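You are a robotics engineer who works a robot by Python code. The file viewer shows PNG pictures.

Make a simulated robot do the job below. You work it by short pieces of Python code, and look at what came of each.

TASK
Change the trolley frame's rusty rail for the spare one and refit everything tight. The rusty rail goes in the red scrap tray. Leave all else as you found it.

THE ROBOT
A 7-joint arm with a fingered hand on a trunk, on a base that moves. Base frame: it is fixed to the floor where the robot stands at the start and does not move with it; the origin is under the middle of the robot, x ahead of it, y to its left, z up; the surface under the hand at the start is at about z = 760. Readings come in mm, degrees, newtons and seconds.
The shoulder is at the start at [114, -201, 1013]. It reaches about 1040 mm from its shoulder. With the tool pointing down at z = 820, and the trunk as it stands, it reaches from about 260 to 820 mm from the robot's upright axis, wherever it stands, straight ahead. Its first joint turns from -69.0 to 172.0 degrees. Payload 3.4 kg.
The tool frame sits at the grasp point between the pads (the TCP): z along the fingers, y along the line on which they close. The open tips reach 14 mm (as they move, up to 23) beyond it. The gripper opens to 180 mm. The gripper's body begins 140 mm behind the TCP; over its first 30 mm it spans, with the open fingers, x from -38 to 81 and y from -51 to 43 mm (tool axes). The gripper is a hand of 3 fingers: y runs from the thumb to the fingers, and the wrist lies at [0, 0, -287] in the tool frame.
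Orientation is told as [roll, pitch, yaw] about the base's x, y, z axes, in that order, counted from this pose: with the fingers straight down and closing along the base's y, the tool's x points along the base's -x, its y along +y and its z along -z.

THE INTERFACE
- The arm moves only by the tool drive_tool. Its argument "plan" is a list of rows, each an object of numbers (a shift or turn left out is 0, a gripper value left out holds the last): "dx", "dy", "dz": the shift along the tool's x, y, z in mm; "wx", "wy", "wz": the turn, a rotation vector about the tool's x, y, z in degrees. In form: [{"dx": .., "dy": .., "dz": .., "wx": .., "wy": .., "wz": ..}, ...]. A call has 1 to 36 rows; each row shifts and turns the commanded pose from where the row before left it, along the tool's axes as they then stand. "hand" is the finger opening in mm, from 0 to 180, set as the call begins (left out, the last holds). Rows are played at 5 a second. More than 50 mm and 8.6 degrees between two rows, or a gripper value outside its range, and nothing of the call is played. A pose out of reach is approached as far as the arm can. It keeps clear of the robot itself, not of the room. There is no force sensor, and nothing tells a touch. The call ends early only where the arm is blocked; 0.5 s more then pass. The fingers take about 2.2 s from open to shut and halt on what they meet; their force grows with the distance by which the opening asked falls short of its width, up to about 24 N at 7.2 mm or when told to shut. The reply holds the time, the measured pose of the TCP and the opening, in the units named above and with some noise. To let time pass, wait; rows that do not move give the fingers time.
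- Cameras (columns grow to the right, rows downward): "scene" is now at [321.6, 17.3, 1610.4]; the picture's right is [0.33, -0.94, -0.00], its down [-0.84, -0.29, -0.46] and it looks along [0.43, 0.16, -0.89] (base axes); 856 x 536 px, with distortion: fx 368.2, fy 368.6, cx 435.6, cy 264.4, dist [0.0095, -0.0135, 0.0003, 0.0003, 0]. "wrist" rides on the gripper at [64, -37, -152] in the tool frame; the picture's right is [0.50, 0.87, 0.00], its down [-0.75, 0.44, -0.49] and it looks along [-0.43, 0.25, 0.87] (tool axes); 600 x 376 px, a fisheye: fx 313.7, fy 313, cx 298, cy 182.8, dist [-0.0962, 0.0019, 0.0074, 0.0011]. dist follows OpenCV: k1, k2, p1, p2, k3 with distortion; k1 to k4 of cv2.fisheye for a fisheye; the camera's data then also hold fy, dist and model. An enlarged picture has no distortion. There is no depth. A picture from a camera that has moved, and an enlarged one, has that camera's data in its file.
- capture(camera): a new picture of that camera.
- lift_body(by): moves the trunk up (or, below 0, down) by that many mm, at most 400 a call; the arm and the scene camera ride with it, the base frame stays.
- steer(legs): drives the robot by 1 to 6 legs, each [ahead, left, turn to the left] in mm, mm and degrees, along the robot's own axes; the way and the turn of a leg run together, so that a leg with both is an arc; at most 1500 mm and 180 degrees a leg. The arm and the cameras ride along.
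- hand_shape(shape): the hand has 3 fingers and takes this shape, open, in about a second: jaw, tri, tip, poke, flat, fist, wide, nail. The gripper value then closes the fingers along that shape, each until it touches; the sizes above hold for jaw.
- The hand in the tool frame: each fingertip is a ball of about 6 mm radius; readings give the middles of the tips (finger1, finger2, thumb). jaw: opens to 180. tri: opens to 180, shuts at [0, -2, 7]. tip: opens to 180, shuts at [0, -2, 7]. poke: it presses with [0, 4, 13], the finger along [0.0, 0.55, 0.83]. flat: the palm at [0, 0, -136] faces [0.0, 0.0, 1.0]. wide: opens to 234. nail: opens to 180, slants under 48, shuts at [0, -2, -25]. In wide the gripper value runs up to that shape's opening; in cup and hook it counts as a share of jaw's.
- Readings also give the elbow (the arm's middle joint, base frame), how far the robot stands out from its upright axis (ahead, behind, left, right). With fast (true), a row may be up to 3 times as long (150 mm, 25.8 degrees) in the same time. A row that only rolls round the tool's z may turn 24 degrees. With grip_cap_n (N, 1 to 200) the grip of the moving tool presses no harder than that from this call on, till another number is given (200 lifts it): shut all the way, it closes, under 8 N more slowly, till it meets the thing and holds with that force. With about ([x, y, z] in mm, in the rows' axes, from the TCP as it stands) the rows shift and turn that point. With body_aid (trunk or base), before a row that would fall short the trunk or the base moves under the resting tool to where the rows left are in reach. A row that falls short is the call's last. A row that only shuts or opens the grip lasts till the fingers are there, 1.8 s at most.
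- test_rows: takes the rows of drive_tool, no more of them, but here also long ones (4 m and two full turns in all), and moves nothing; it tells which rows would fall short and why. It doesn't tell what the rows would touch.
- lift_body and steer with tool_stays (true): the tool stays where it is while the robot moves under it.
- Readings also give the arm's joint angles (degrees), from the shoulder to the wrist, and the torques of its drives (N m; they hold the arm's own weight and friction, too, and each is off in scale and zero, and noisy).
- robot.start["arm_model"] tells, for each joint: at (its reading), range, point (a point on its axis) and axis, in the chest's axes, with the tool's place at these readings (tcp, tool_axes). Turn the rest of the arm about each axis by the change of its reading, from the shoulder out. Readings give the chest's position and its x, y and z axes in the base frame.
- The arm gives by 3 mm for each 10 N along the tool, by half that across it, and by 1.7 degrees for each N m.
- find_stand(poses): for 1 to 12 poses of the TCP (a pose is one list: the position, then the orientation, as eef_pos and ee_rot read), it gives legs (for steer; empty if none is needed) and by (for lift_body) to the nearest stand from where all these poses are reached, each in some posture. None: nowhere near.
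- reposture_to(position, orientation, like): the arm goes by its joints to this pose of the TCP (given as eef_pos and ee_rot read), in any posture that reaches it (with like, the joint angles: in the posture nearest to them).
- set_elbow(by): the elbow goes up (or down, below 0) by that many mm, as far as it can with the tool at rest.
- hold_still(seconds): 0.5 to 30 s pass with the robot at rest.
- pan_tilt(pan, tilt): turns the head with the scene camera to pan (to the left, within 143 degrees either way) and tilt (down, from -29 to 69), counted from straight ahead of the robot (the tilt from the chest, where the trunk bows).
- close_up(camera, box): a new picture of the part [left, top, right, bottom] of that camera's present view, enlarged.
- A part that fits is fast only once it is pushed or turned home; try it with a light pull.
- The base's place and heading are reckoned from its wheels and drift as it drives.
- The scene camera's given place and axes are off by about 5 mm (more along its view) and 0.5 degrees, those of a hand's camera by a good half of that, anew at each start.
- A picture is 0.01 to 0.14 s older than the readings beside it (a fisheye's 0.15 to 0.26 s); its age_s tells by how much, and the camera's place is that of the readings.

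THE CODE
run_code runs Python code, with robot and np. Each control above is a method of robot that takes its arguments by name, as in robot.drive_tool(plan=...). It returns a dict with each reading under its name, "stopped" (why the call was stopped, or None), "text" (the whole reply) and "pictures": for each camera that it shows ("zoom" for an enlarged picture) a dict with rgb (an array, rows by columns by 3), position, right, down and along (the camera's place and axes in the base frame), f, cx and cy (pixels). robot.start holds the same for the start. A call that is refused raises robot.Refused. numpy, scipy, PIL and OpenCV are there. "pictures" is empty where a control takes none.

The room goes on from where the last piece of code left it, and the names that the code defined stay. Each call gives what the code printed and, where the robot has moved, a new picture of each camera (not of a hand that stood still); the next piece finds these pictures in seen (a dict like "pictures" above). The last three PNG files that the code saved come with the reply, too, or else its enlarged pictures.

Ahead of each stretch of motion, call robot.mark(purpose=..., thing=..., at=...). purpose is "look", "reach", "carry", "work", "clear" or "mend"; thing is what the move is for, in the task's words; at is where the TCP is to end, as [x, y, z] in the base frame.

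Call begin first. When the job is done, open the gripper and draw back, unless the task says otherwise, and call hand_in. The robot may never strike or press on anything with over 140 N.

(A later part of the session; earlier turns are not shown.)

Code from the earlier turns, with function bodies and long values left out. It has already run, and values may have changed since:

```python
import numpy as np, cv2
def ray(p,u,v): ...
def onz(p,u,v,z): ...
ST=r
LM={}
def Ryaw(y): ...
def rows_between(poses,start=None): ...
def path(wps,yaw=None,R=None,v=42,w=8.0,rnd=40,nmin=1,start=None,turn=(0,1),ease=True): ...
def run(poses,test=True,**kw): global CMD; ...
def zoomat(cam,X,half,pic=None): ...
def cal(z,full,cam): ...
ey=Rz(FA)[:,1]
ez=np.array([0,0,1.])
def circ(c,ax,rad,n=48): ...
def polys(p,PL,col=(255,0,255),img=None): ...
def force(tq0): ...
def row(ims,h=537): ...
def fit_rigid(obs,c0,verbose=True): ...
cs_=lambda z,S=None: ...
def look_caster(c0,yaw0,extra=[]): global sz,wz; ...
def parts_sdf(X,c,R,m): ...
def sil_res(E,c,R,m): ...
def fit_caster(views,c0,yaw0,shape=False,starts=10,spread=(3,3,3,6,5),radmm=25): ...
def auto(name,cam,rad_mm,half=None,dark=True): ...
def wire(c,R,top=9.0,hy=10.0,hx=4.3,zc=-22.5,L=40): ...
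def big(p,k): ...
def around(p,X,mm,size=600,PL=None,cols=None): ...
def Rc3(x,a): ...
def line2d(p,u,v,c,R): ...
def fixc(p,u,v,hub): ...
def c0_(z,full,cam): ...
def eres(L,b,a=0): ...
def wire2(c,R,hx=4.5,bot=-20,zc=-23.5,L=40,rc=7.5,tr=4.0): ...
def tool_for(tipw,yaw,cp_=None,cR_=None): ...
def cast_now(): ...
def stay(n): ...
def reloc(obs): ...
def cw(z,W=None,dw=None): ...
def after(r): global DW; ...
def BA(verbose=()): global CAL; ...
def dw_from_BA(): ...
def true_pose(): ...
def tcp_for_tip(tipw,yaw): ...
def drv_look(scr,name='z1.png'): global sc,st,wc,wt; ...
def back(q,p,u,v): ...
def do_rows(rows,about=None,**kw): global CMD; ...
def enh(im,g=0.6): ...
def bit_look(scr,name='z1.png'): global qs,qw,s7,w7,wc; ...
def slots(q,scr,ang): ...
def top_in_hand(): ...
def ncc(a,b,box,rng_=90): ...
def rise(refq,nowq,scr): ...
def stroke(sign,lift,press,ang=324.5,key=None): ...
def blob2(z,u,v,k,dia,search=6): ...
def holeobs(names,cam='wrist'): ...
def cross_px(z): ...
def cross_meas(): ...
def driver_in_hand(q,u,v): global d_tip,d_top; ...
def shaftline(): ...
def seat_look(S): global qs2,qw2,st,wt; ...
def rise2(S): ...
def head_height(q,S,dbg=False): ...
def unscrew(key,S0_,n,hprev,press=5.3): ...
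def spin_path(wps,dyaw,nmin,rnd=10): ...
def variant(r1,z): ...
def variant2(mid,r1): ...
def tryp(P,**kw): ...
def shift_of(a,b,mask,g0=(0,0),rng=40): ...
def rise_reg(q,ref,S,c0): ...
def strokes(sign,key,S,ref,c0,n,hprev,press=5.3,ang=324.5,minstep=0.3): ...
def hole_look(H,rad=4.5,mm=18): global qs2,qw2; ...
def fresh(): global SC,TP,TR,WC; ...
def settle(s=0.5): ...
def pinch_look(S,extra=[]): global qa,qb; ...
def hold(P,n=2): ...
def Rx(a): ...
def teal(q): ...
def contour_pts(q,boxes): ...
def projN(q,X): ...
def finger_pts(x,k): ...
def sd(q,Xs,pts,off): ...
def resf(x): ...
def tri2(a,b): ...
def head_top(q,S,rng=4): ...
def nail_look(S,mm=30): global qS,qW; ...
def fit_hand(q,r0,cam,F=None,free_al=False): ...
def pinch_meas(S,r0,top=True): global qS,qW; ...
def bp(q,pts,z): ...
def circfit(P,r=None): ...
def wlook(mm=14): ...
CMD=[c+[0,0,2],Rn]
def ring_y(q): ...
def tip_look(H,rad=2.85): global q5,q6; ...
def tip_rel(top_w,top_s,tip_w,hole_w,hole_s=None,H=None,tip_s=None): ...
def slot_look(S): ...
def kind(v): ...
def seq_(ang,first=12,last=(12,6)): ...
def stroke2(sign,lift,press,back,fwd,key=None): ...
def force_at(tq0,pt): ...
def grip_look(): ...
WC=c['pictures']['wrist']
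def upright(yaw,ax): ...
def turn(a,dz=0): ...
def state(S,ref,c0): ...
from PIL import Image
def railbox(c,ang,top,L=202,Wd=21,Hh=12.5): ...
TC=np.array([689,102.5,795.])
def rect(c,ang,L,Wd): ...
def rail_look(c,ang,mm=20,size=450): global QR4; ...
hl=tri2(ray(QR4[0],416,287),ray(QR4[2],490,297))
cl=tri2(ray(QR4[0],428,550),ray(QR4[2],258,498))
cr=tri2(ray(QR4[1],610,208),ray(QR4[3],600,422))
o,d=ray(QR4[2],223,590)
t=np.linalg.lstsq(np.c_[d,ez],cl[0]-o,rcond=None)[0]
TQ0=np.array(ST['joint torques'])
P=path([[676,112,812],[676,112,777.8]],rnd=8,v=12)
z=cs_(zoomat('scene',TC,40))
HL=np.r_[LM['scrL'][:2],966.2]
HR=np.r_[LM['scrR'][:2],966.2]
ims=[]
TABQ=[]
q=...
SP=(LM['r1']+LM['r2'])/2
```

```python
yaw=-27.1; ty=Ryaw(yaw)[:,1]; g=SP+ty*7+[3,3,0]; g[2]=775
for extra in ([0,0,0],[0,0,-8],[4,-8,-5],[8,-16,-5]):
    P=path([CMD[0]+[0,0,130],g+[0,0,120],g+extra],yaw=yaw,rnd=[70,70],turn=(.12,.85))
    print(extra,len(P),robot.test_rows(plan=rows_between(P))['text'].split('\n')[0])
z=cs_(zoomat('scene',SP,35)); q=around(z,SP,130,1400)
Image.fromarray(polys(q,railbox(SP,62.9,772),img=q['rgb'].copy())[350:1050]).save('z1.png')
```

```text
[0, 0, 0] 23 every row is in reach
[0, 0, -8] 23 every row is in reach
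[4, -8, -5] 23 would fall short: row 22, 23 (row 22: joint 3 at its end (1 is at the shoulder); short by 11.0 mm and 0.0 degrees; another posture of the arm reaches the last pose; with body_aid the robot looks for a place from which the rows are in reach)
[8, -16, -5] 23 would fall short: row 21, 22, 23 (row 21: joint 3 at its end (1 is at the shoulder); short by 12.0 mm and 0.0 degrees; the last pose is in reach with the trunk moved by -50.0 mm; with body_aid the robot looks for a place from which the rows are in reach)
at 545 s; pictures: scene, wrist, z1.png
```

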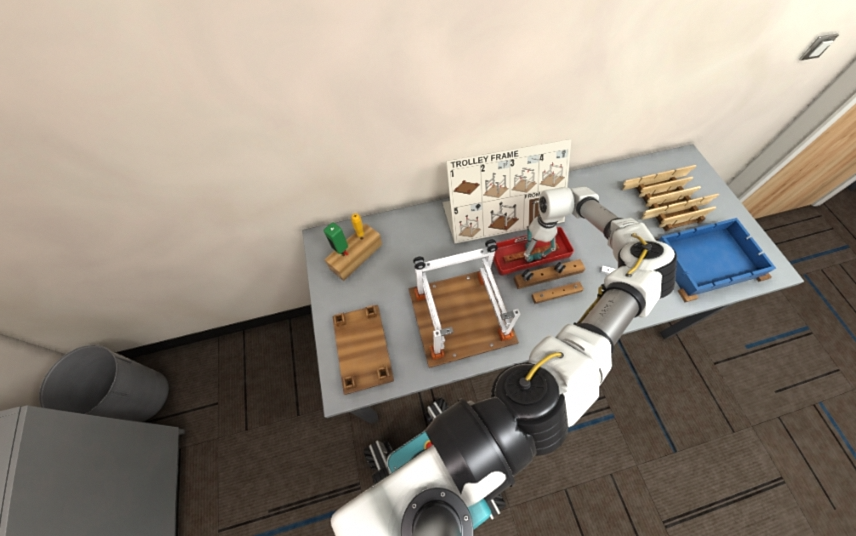

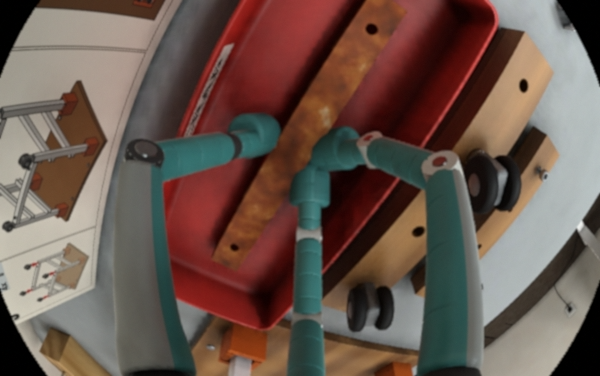

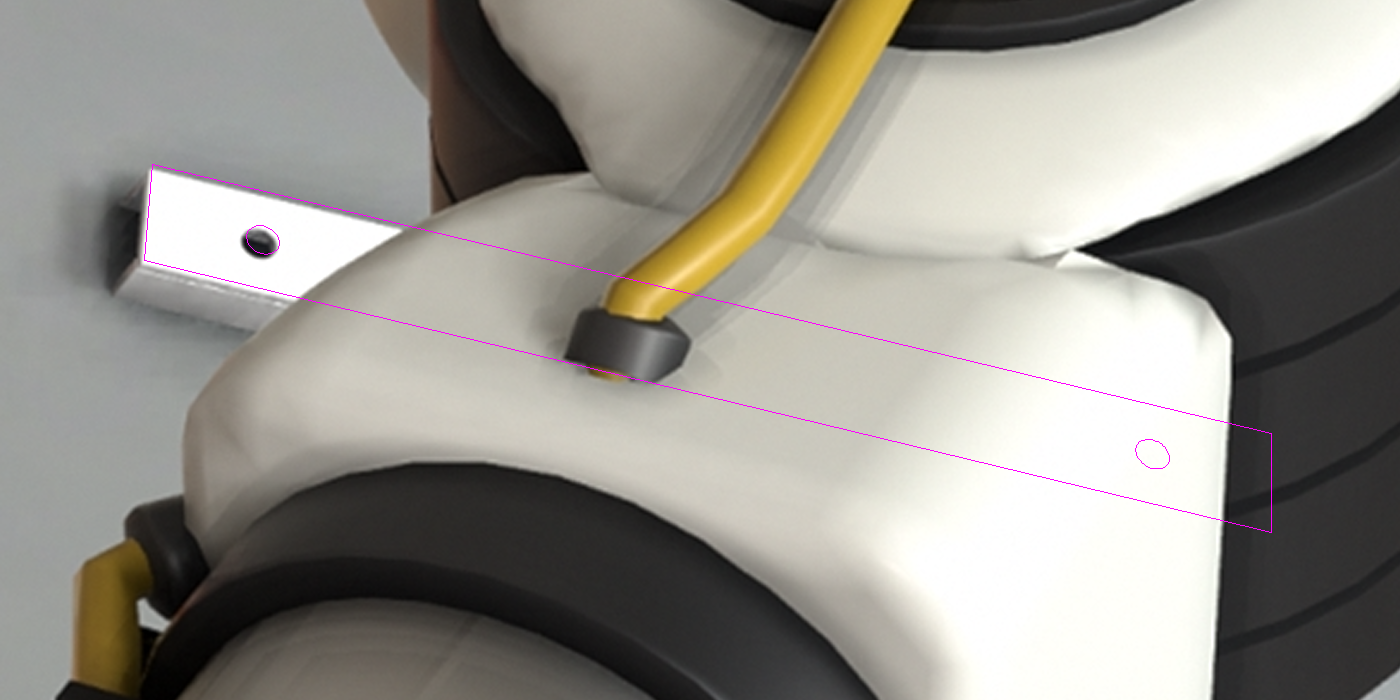

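```python
robot.mark(purpose='clear',thing='rusty rail',at=[676,112,850])
c=CMD[0].copy()
r=run([(c+[0,0,0.5],CMD[1].copy()),(c+[0,0,1.5],CMD[1].copy()),(c+[0,0,2.5],CMD[1].copy())],hand=44,grip_cap_n=200)
robot.mark(purpose='reach',thing='spare rail',at=[float(x) for x in g])
P=path([c+[0,0,125],g+[0,0,118]],yaw=yaw,rnd=[70],turn=(.16,1))
print(len(P)); r=run(P,hand=52)
r=robot.lift_body(by=-80); CMD[0]=CMD[0]+[0,0,-80]; after(r); print(r['text'][:300])
z=cs_(zoomat('scene',SP,40)); q=around(z,SP,130,1400)
Image.fromarray(polys(q,railbox(SP,62.9,772),img=q['rgb'].copy())[300:1100]).save('z2.png')
z=cs_(zoomat('scene',TC,45)); q=around(z,TC,170,1000)
Image.fromarray(q['rgb'][250:800]).save('z3.png')
```

```text
t 546.4 stop None | tcp [671.65 109.57 781.91] [ 0.15  0.07 94.24] | read [670.8, 108.8, 781.3] | err [-4.35 -2.43  1.61] [ 0.15  0.07 -0.03] | w 43.4
   q [61.0, 81.0, -91.6, 62.0, -79.0, 60.3, -5.1] tq [13.02, 12.55, 6.62, -0.78, 0.72, -0.09, -0.03] tips [[24.3, 15.5, 7.6], [-24.0, 14.2, 7.1], [0.6, -28.5, 7.5]] chest [63.0, 581.7, 1291.9]
20
t 551.7 stop None | tcp [ 530.88 -190.98  895.03] [ -0.11  -0.   -27.15] | read [529.5, -193.2, 896.3] | err [-3.58 -0.09  2.03] [-0.11 -0.   -0.05] | w 51.4
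   q [60.2, 97.6, -101.0, 36.1, -52.7, 70.0, 69.4] tq [2.79, 15.4, 4.27, -4.27, 0.74, -0.24, -0.06] tips [[27.8, 16.0, 7.8], [-28.3, 15.3, 6.7], [0.1, -32.7, 6.4]] chest [61.9, 579.7, 1286.2]
t 557.9 stop None | tcp [ 529.77 -192.6   831.74] [ -0.08   0.19 -27.17] | read [528.2, -192.7, 831.4] | err [-4.69 -1.72 18.74] [-0.08  0.19 -0.07] | w 51.4
   q [36.6, 97.6, -90.5, 37.5, -38.1, 65.1, 65.8] tq [4.75, 23.68, 2.25, -5.81, 0.79, -0.07, -0.13] tips [[27.8, 16.0, 7.8], [-28.3, 15.3, 6.7], [0.1, -32.7, 6.4]] chest [67.9, 584.3, 1235.7]
time: 557.9
eef_pos: [528.2, -192.7, 831.4]
ee_rot: [-0.1, 0.2, -27.1]
gripper_width: 51.4
shape: jaw
fingertips: [[27.8, 16.0, 7.8], [-28.3, 15.3, 6.7], [0.1, -32.7, 6.4]]
joint angles: [36.6, 97.6, -90.5, 37.5, -38.1, 65.1, 65.8]
joint torques: [4.75, 23.68, 2.25, -5.81, 0.79, -0.07, -0.13]
elbow:
at 558 s; pictures: scene, wrist, z2.png, z3.png
```

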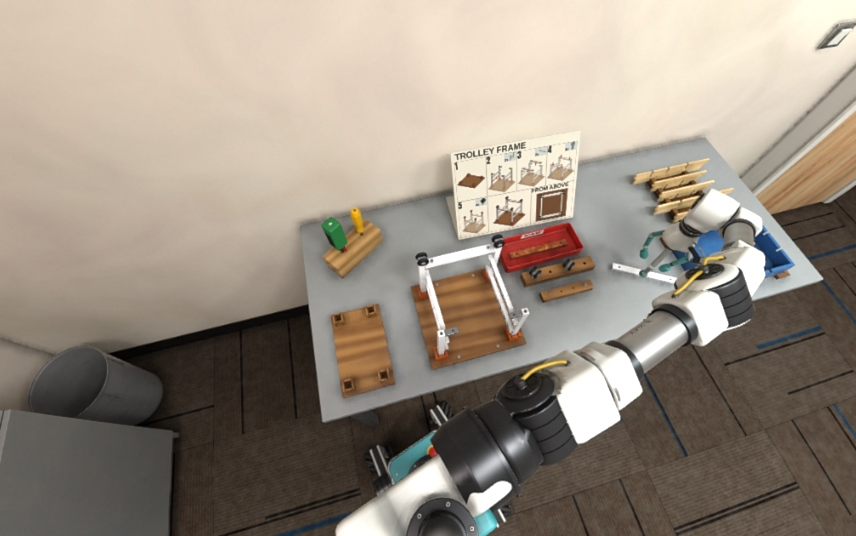

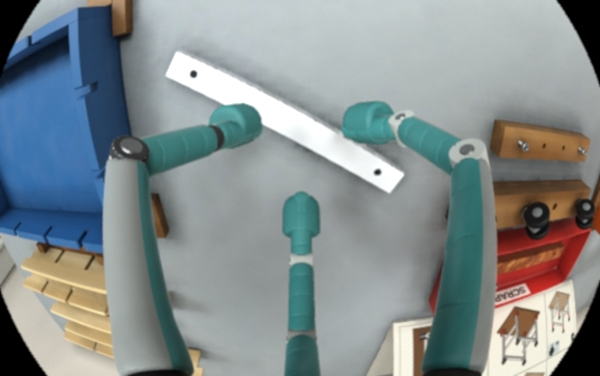

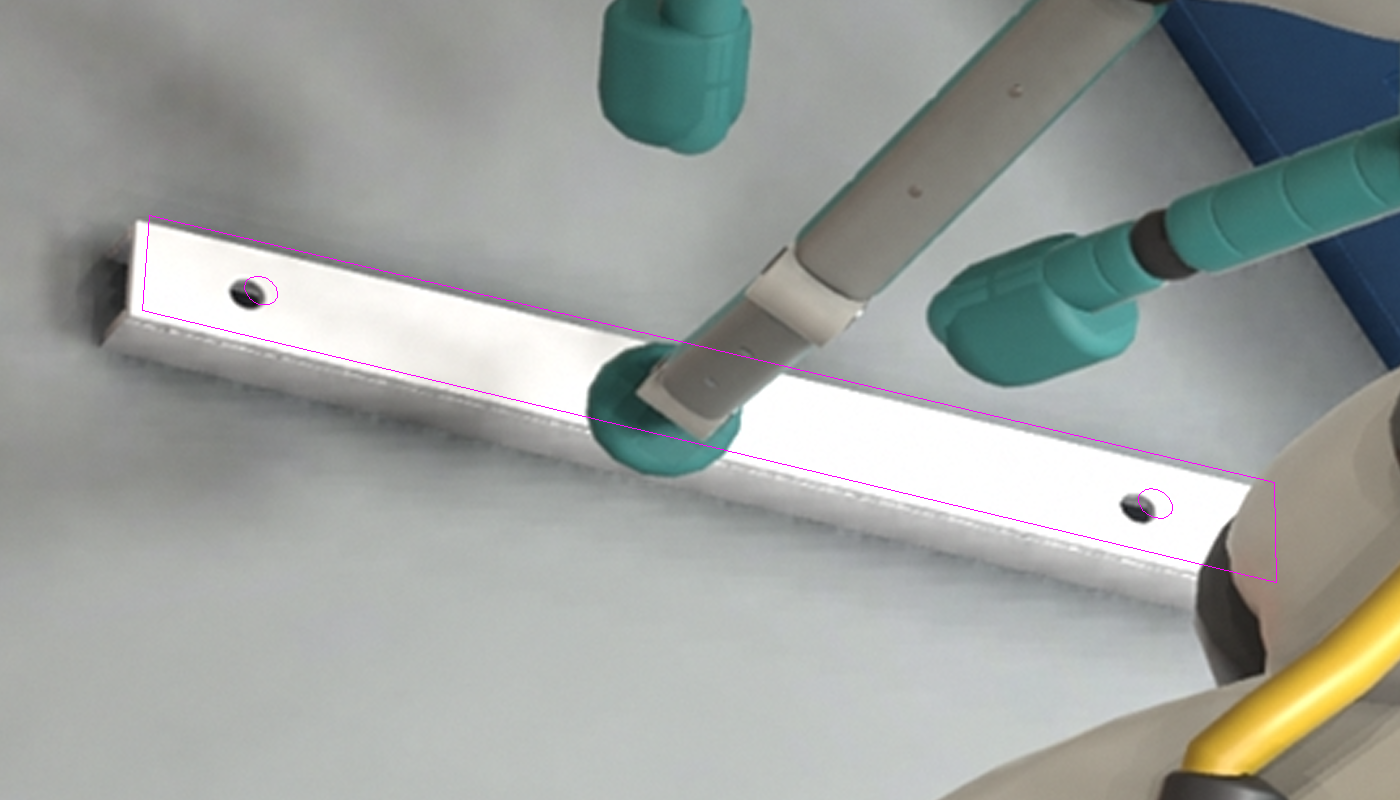

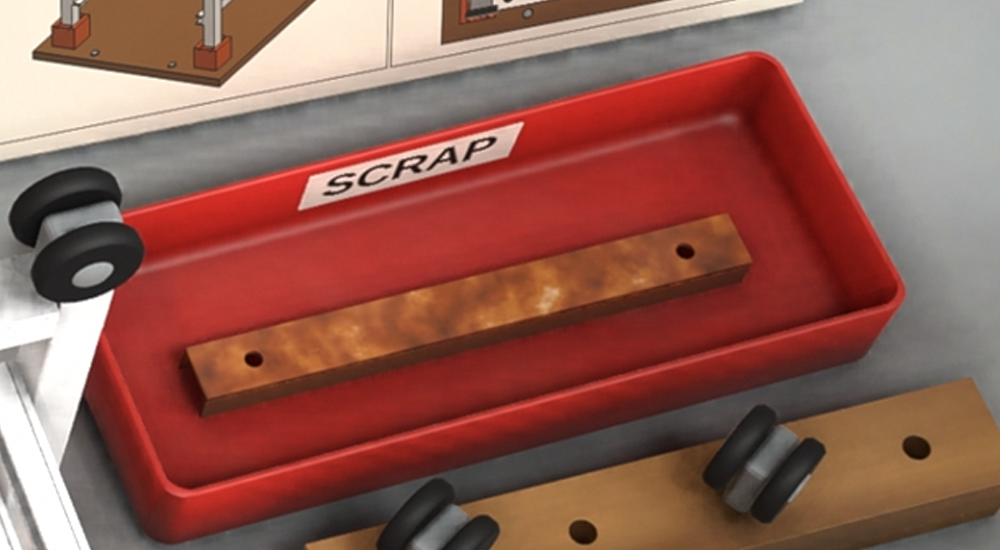

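```python
CMD[0]=TP+np.array([3.5,1.5,-1.5])
rail_look(np.r_[SP[:2],771.5],62.9,24,700)
```

```text
at 558 s; pictures: z1.png
```

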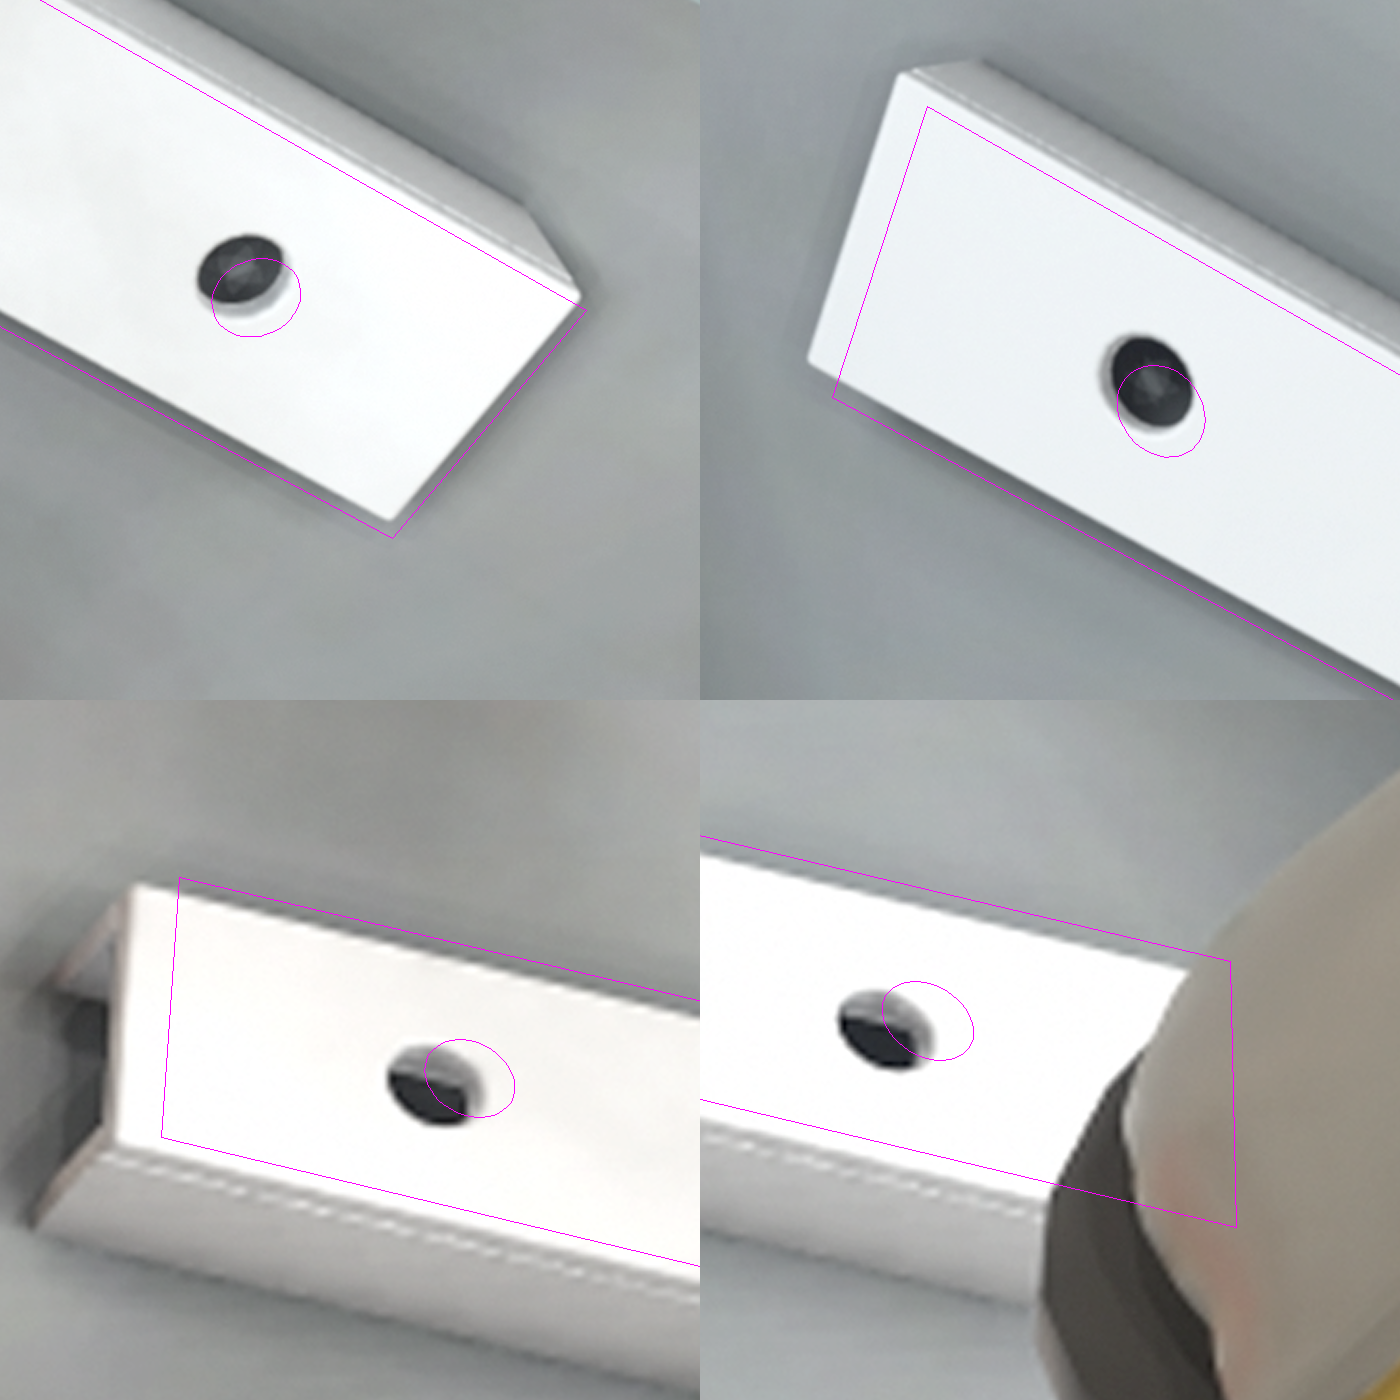

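```python
for zz in (769,770,771,772,773):
    a=onz(QR4[0],243,276,zz); b=onz(QR4[1],447,385,zz); print(zz,np.linalg.norm(a-b).round(2),(a+b)/2,np.degrees(np.arctan2(*(a-b)[1::-1])).round(2))
print(tri2(ray(QR4[0],243,276),ray(QR4[2],436,385)),tri2(ray(QR4[1],447,385),ray(QR4[3],186,330)))
print(np.linalg.norm(LM['scrL']-LM['scrR']),TP)
```

```text
769 161.5 [ 527.43 -201.14  769.  ] 62.8
770 160.75 [ 527.1  -201.12  770.  ] 62.8
771 160.01 [ 526.77 -201.11  771.  ] 62.8
772 159.26 [ 526.44 -201.09  772.  ] 62.8
773 158.52 [ 526.11 -201.08  773.  ] 62.8
(array([ 565.79, -128.77,  767.36]), [np.float64(0.5685042284404216), np.float64(0.5685042284406315)]) (array([ 492.6 , -273.82,  764.81]), [np.float64(1.5382613555691016), np.float64(1.5382613555691662)])
160.21476010792884 [ 529.77 -192.6   831.74]
at 558 s; pictures: none, as the robot has not moved
```

```python
SP=np.array([526.8,-201.1,770.8]); yaw=62.8; ty=Ryaw(yaw)[:,1]; g=SP+ty*7.2+[3.5,1.5,0]; g[2]=782
robot.mark(purpose='reach',thing='spare rail',at=[float(g[0]),float(g[1]),774.5])
P=path([g+[0,0,25],g],yaw=yaw,rnd=10,turn=(0,.66),w=8.4)
print(len(P)); r=run(hold(P,2),hand=48)
rail_look(SP,62.8,24,600)
X=TP+TR@[0,-4,8]; qa=around(cw(zoomat('wrist',X,90)),X,45,900); qb=around(cs_(zoomat('scene',X,28)),X,45,900)
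Image.fromarray(np.hstack([polys(q,railbox(SP,62.8,770.8),img=q['rgb'].copy()) for q in (qa,qb)])).save('z2.png')
```

```text
19
t 563.1 stop None | tcp [ 521.2  -197.55  783.24] [ 0.27  0.12 62.89] | read [519.4, -198.6, 783.6] | err [-2.69 -1.24  1.24] [0.27 0.12 0.09] | w 47.5
   q [32.1, 94.2, -95.8, 34.9, -27.2, 61.7, -29.0] tq [3.3, 24.9, 1.77, -6.81, 0.85, -0.09, -0.14] tips [[26.0, 15.3, 6.2], [-25.7, 15.5, 7.1], [-0.1, -30.2, 6.5]] chest [71.0, 584.4, 1225.9]
at 563 s; pictures: scene, wrist, z1.png, z2.png
```

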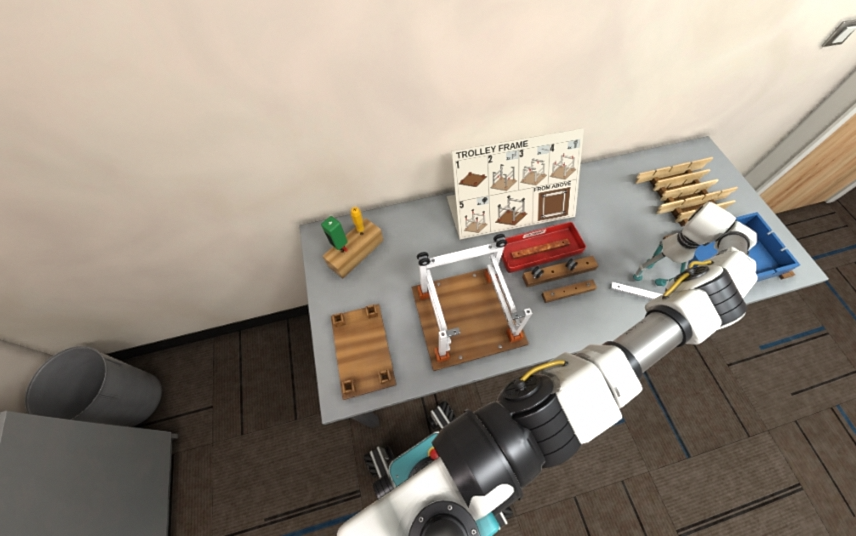

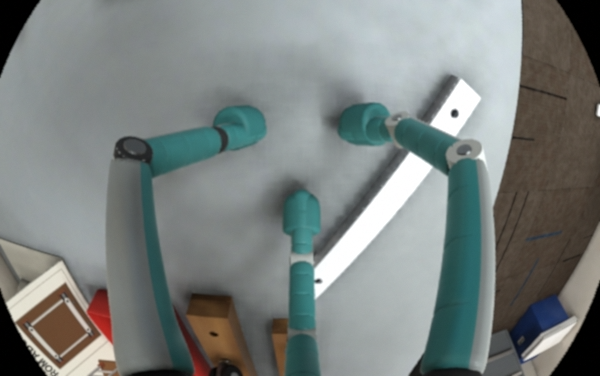

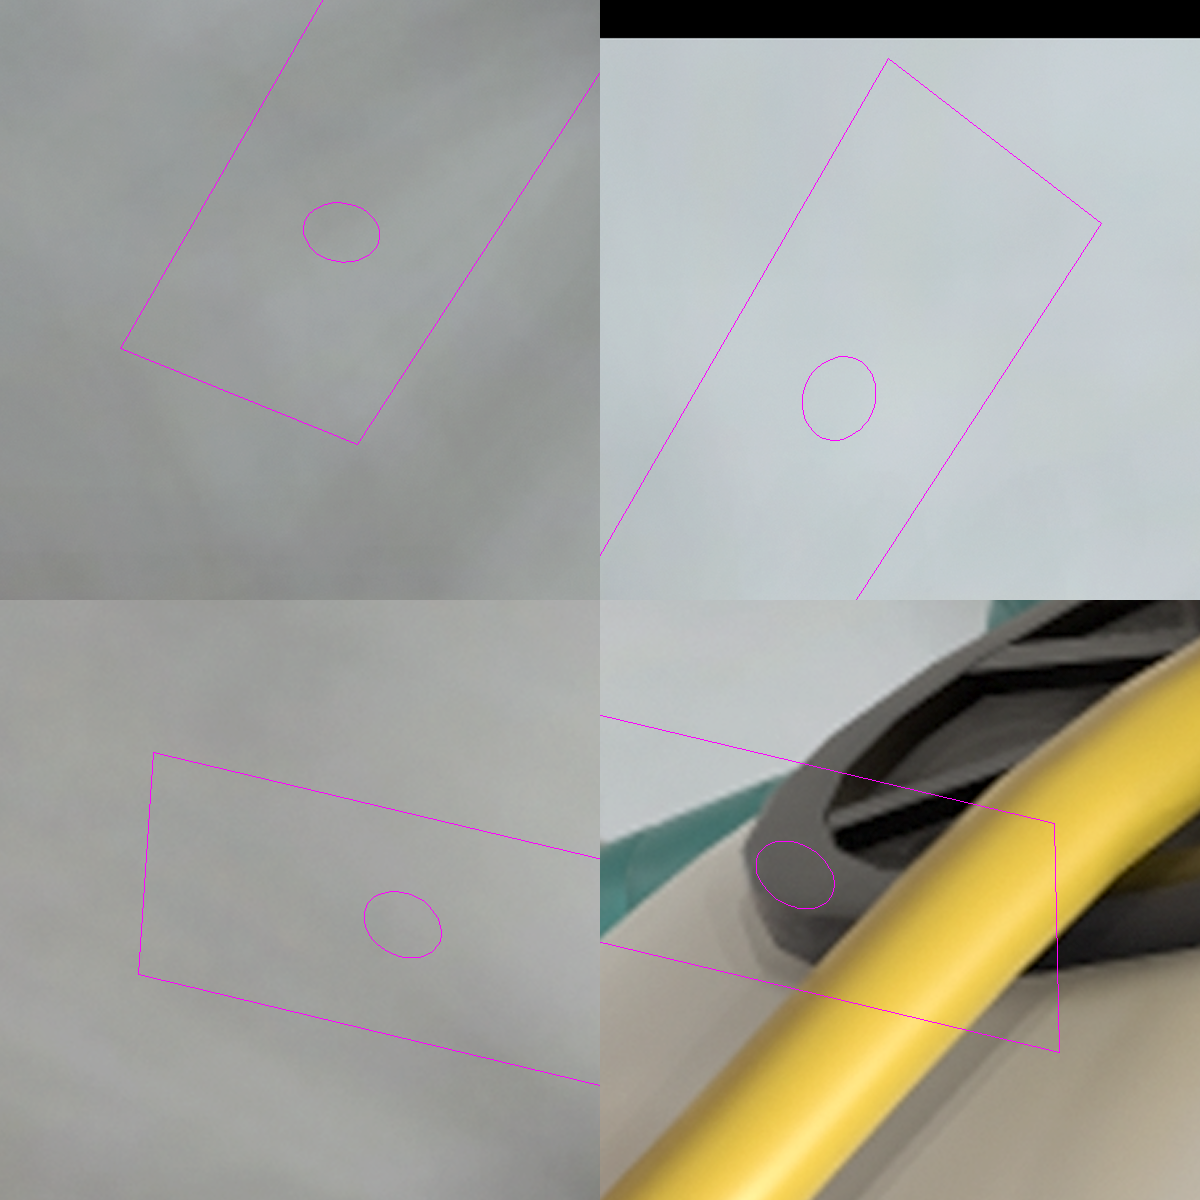

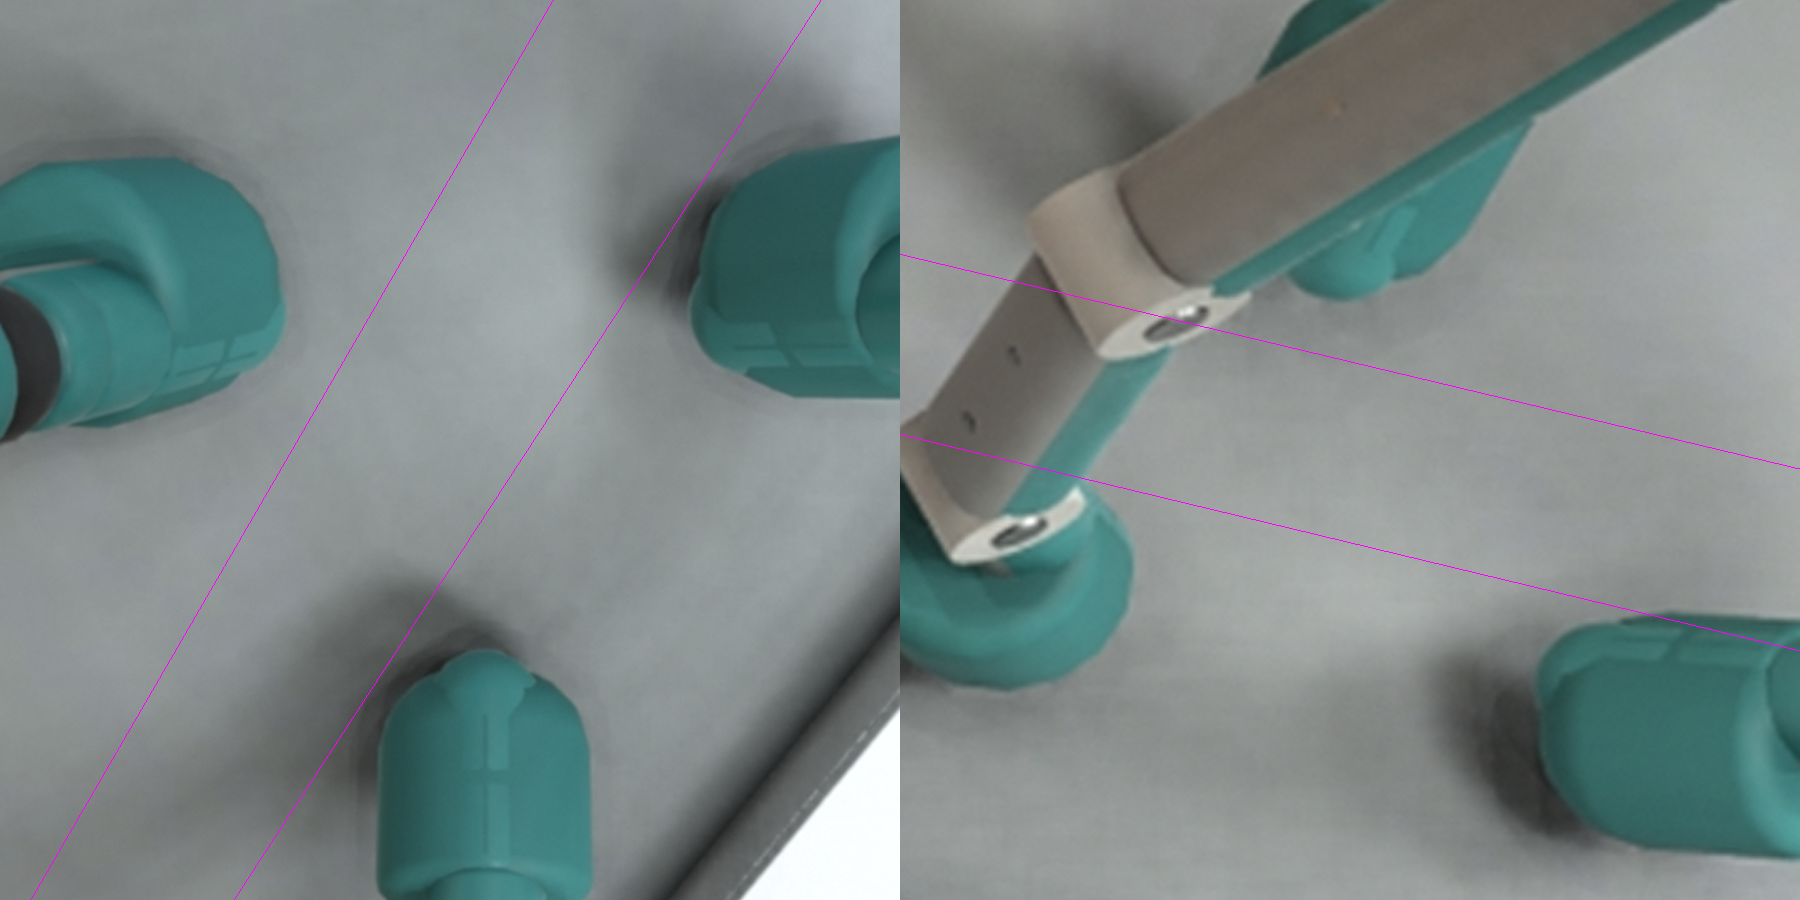

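```python
print(ST['text'])
Wf=cal(WC,WC,'wrist'); a=onz(Wf,318,281,770.8); b=onz(Wf,454,113,770.8); print(a,b,np.linalg.norm(a-b))
SP=(a+b)/2; ang=np.degrees(np.arctan2(*(a-b)[1::-1])); print(SP,ang)
rail_look(SP,ang,24,700)
```

```text
time: 563.1
eef_pos: [519.4, -198.6, 783.6]
ee_rot: [0.2, -0.1, 63.0]
gripper_width: 47.5
shape: jaw
fingertips: [[26.0, 15.3, 6.2], [-25.7, 15.5, 7.1], [-0.1, -30.2, 6.5]]
joint angles: [32.1, 94.2, -95.8, 34.9, -27.2, 61.7, -29.0]
joint torques: [3.3, 24.9, 1.77, -6.81, 0.85, -0.09, -0.14]
elbow: [292.1, 49.8, 1221.4]
joints allow a turn about the tool's z of: [200.0, -140.0]
trunk travel left (down, up): [-333.0, 210.0]
robot x, y, heading: [52.3, 587.8, 20.5]
stands out: [286.0, 292.0, 263.0, 998.0]
chest position: [71.0, 584.4, 1225.9]
chest axes: [[0.9333, 0.3558, -0.0478], [-0.3559, 0.9345, 0.0079], [0.0475, 0.0096, 0.9988]]
head pan, tilt: [-32.1, 62.0]
[502.29 -90.99 770.8 ] [ 429.2  -232.33  770.8 ] 159.11980797158546
[ 465.75 -161.66  770.8 ] 62.657170666617034
at 563 s; pictures: z1.png
```

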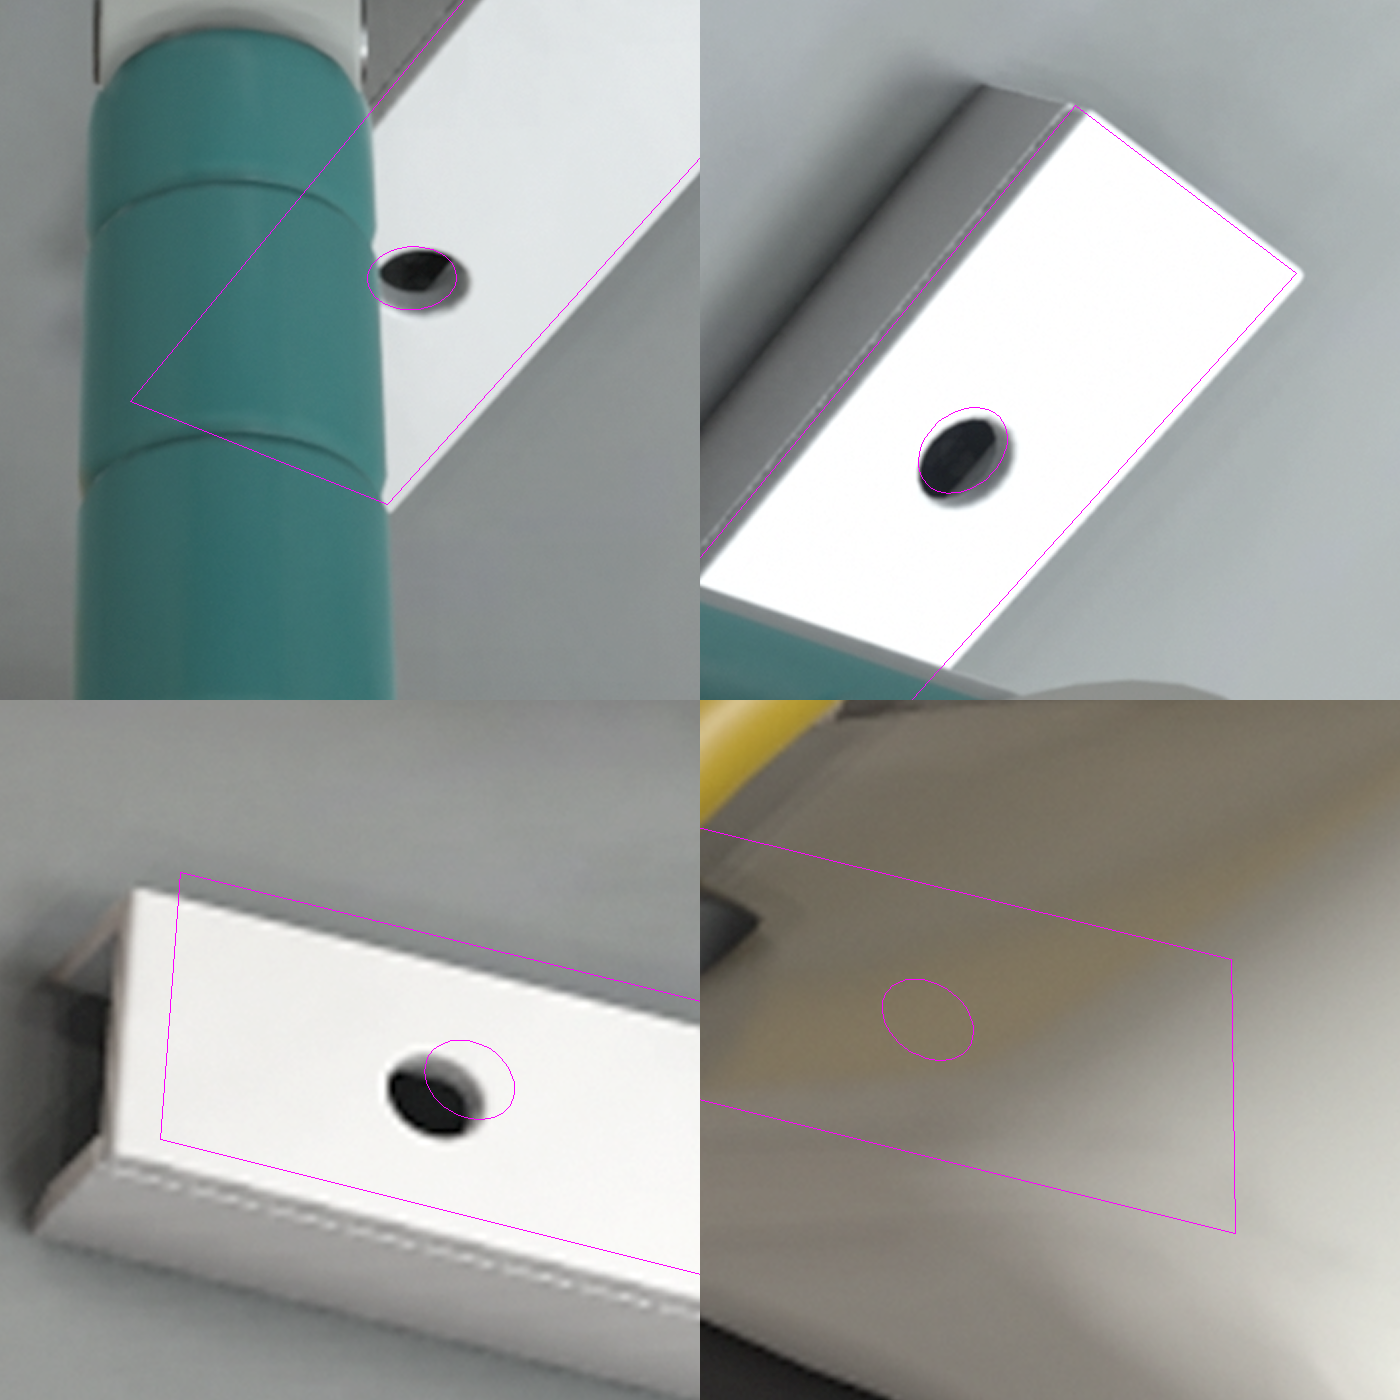

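```python
def spare_pose(pa,pb):
    best=min(np.arange(760,780,.1),key=lambda zz:abs(np.linalg.norm(onz(QR4[0],*pa,zz)-onz(QR4[1],*pb,zz))-160.1))
    a=onz(QR4[0],*pa,best); b=onz(QR4[1],*pb,best); return (a+b)/2,np.degrees(np.arctan2(*(a-b)[1::-1]))
SP,ang=spare_pose((424,283),(266,462)); print(SP,ang)
yaw=ang; ty=Ryaw(yaw)[:,1]; g=SP+ty*7.2+[3.0,1.3,0]; g[2]=792
robot.mark(purpose='mend',thing='spare rail',at=[float(g[0]),float(g[1]),774.5])
c=CMD[0].copy()
P=path([c+[0,0,26],g+[0,0,16],g],yaw=yaw,rnd=14,v=20)
print(len(P)); r=run(hold(P,2))
rail_look(SP,ang,24,600)
```

```text
[ 464.86 -160.68  770.2 ] 62.700289937650794
8
t 565.9 stop None | tcp [ 459.33 -157.88  794.07] [ 0.31  0.03 62.8 ] | read [458.0, -158.8, 795.2] | err [-2.14 -1.8   2.07] [0.31 0.03 0.1 ] | w 47.5
   q [33.4, 108.5, -99.8, 62.0, -29.3, 48.6, -25.1] tq [0.41, 23.17, 3.15, -5.67, 0.68, -0.1, -0.07] tips [[26.0, 15.3, 6.2], [-25.7, 15.5, 7.1], [-0.1, -30.2, 6.5]] chest [70.5, 584.6, 1225.9]
at 566 s; pictures: scene, wrist, z1.png
```

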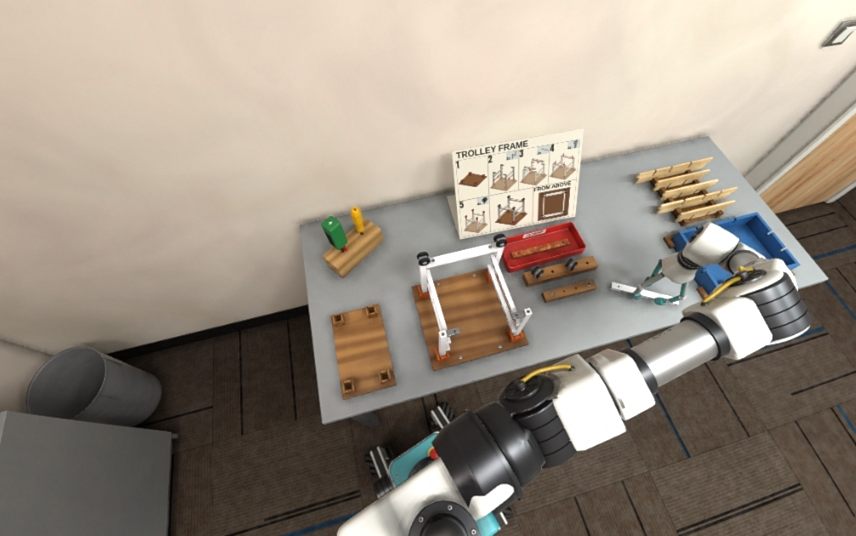

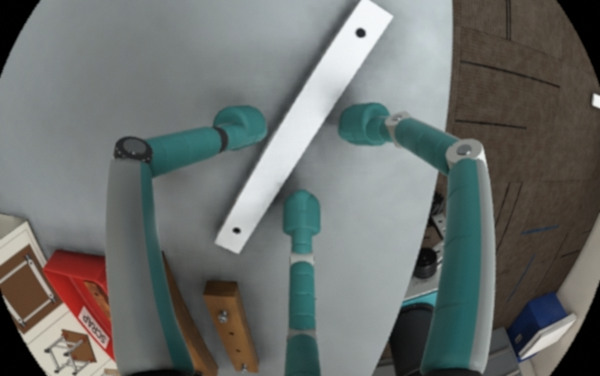

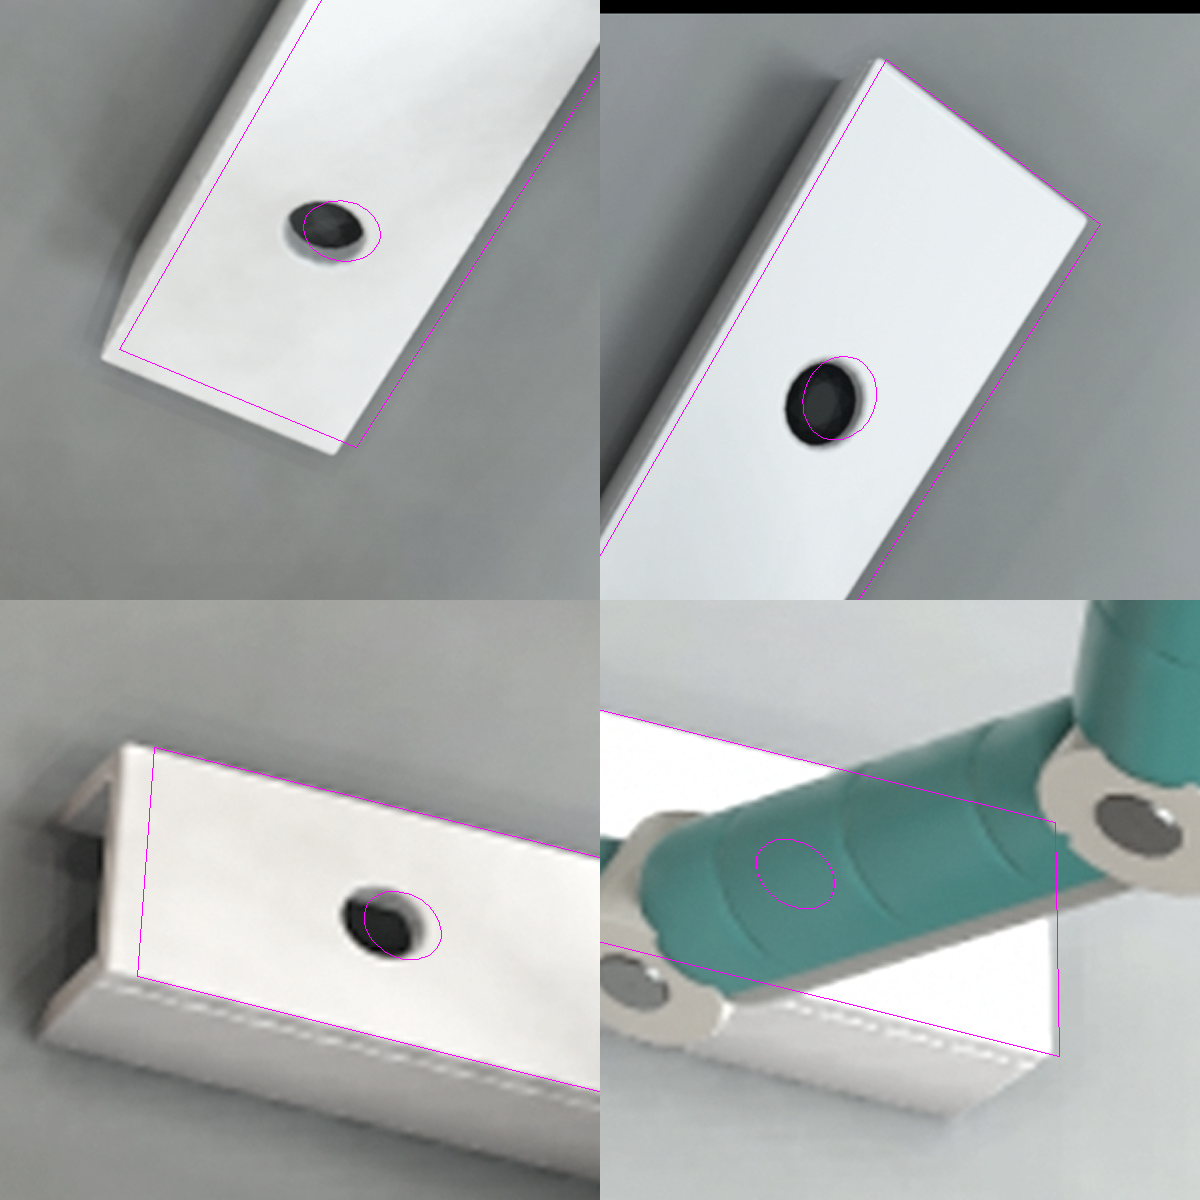

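```python
SP,ang=spare_pose((324,232),(225,402)); rel=TR.T@(SP-TP); print(SP,ang,rel)
d=TR@(rel-np.array([0,-7.2,5.6])); print(d)
robot.mark(purpose='reach',thing='spare rail',at=[float(x) for x in CMD[0]+d])
c=CMD[0].copy(); TQ0=np.array(ST['joint torques'])
P=path([c+[d[0],d[1],d[2]*.4],c+d],nmin=5,rnd=3)
r=run(hold(P,1),hand=44); print(force(TQ0))
r=run(hold([(CMD[0].copy(),CMD[1].copy())],7),hand=16,grip_cap_n=14); print(force(TQ0))
X=TP+TR@[0,-4,8]; qa=around(cw(zoomat('wrist',X,90)),X,45,900); qb=around(cs_(zoomat('scene',X,28)),X,45,900)
Image.fromarray(np.hstack([polys(q,railbox(SP,ang,SP[2]),img=q['rgb'].copy()) for q in (qa,qb)])).save('z2.png')
```

```text
[ 466.16 -160.39  770.  ] 62.588240893711856 [-0.9  -7.35 24.03]
[  0.45   0.77 -18.43]
t 567.3 stop None | tcp [ 459.58 -155.3   777.11] [ 0.25  0.04 62.86] | read [456.8, -157.5, 777.4] | err [-2.34  0.01  3.54] [0.25 0.04 0.16] | w 45.1
   q [33.8, 106.7, -101.7, 61.4, -27.9, 47.1, -25.8] tq [1.35, 22.95, 2.51, -5.71, 0.63, -0.24, -0.08] tips [[23.6, 14.2, 6.9], [-24.0, 14.3, 7.1], [0.0, -27.8, 7.2]] chest [69.7, 584.4, 1225.4]
[ 0.05 -0.55 -1.15]
t 569.7 stop None | tcp [ 458.93 -156.2   776.26] [ 0.32  0.04 62.93] | read [459.6, -157.5, 774.6] | err [-2.98 -0.9   2.69] [0.32 0.04 0.23] | w 27.1
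   q [33.8, 106.6, -101.6, 61.3, -27.9, 47.1, -25.8] tq [1.41, 24.31, 2.66, -5.68, 0.67, -0.17, -0.1] tips [[5.3, 9.3, 3.9], [-5.5, 9.2, 4.7], [0.2, -19.9, 6.4]] chest [69.8, 584.2, 1225.4]
[-0.24 -0.34  0.53]
at 570 s; pictures: scene, wrist, z2.png
```

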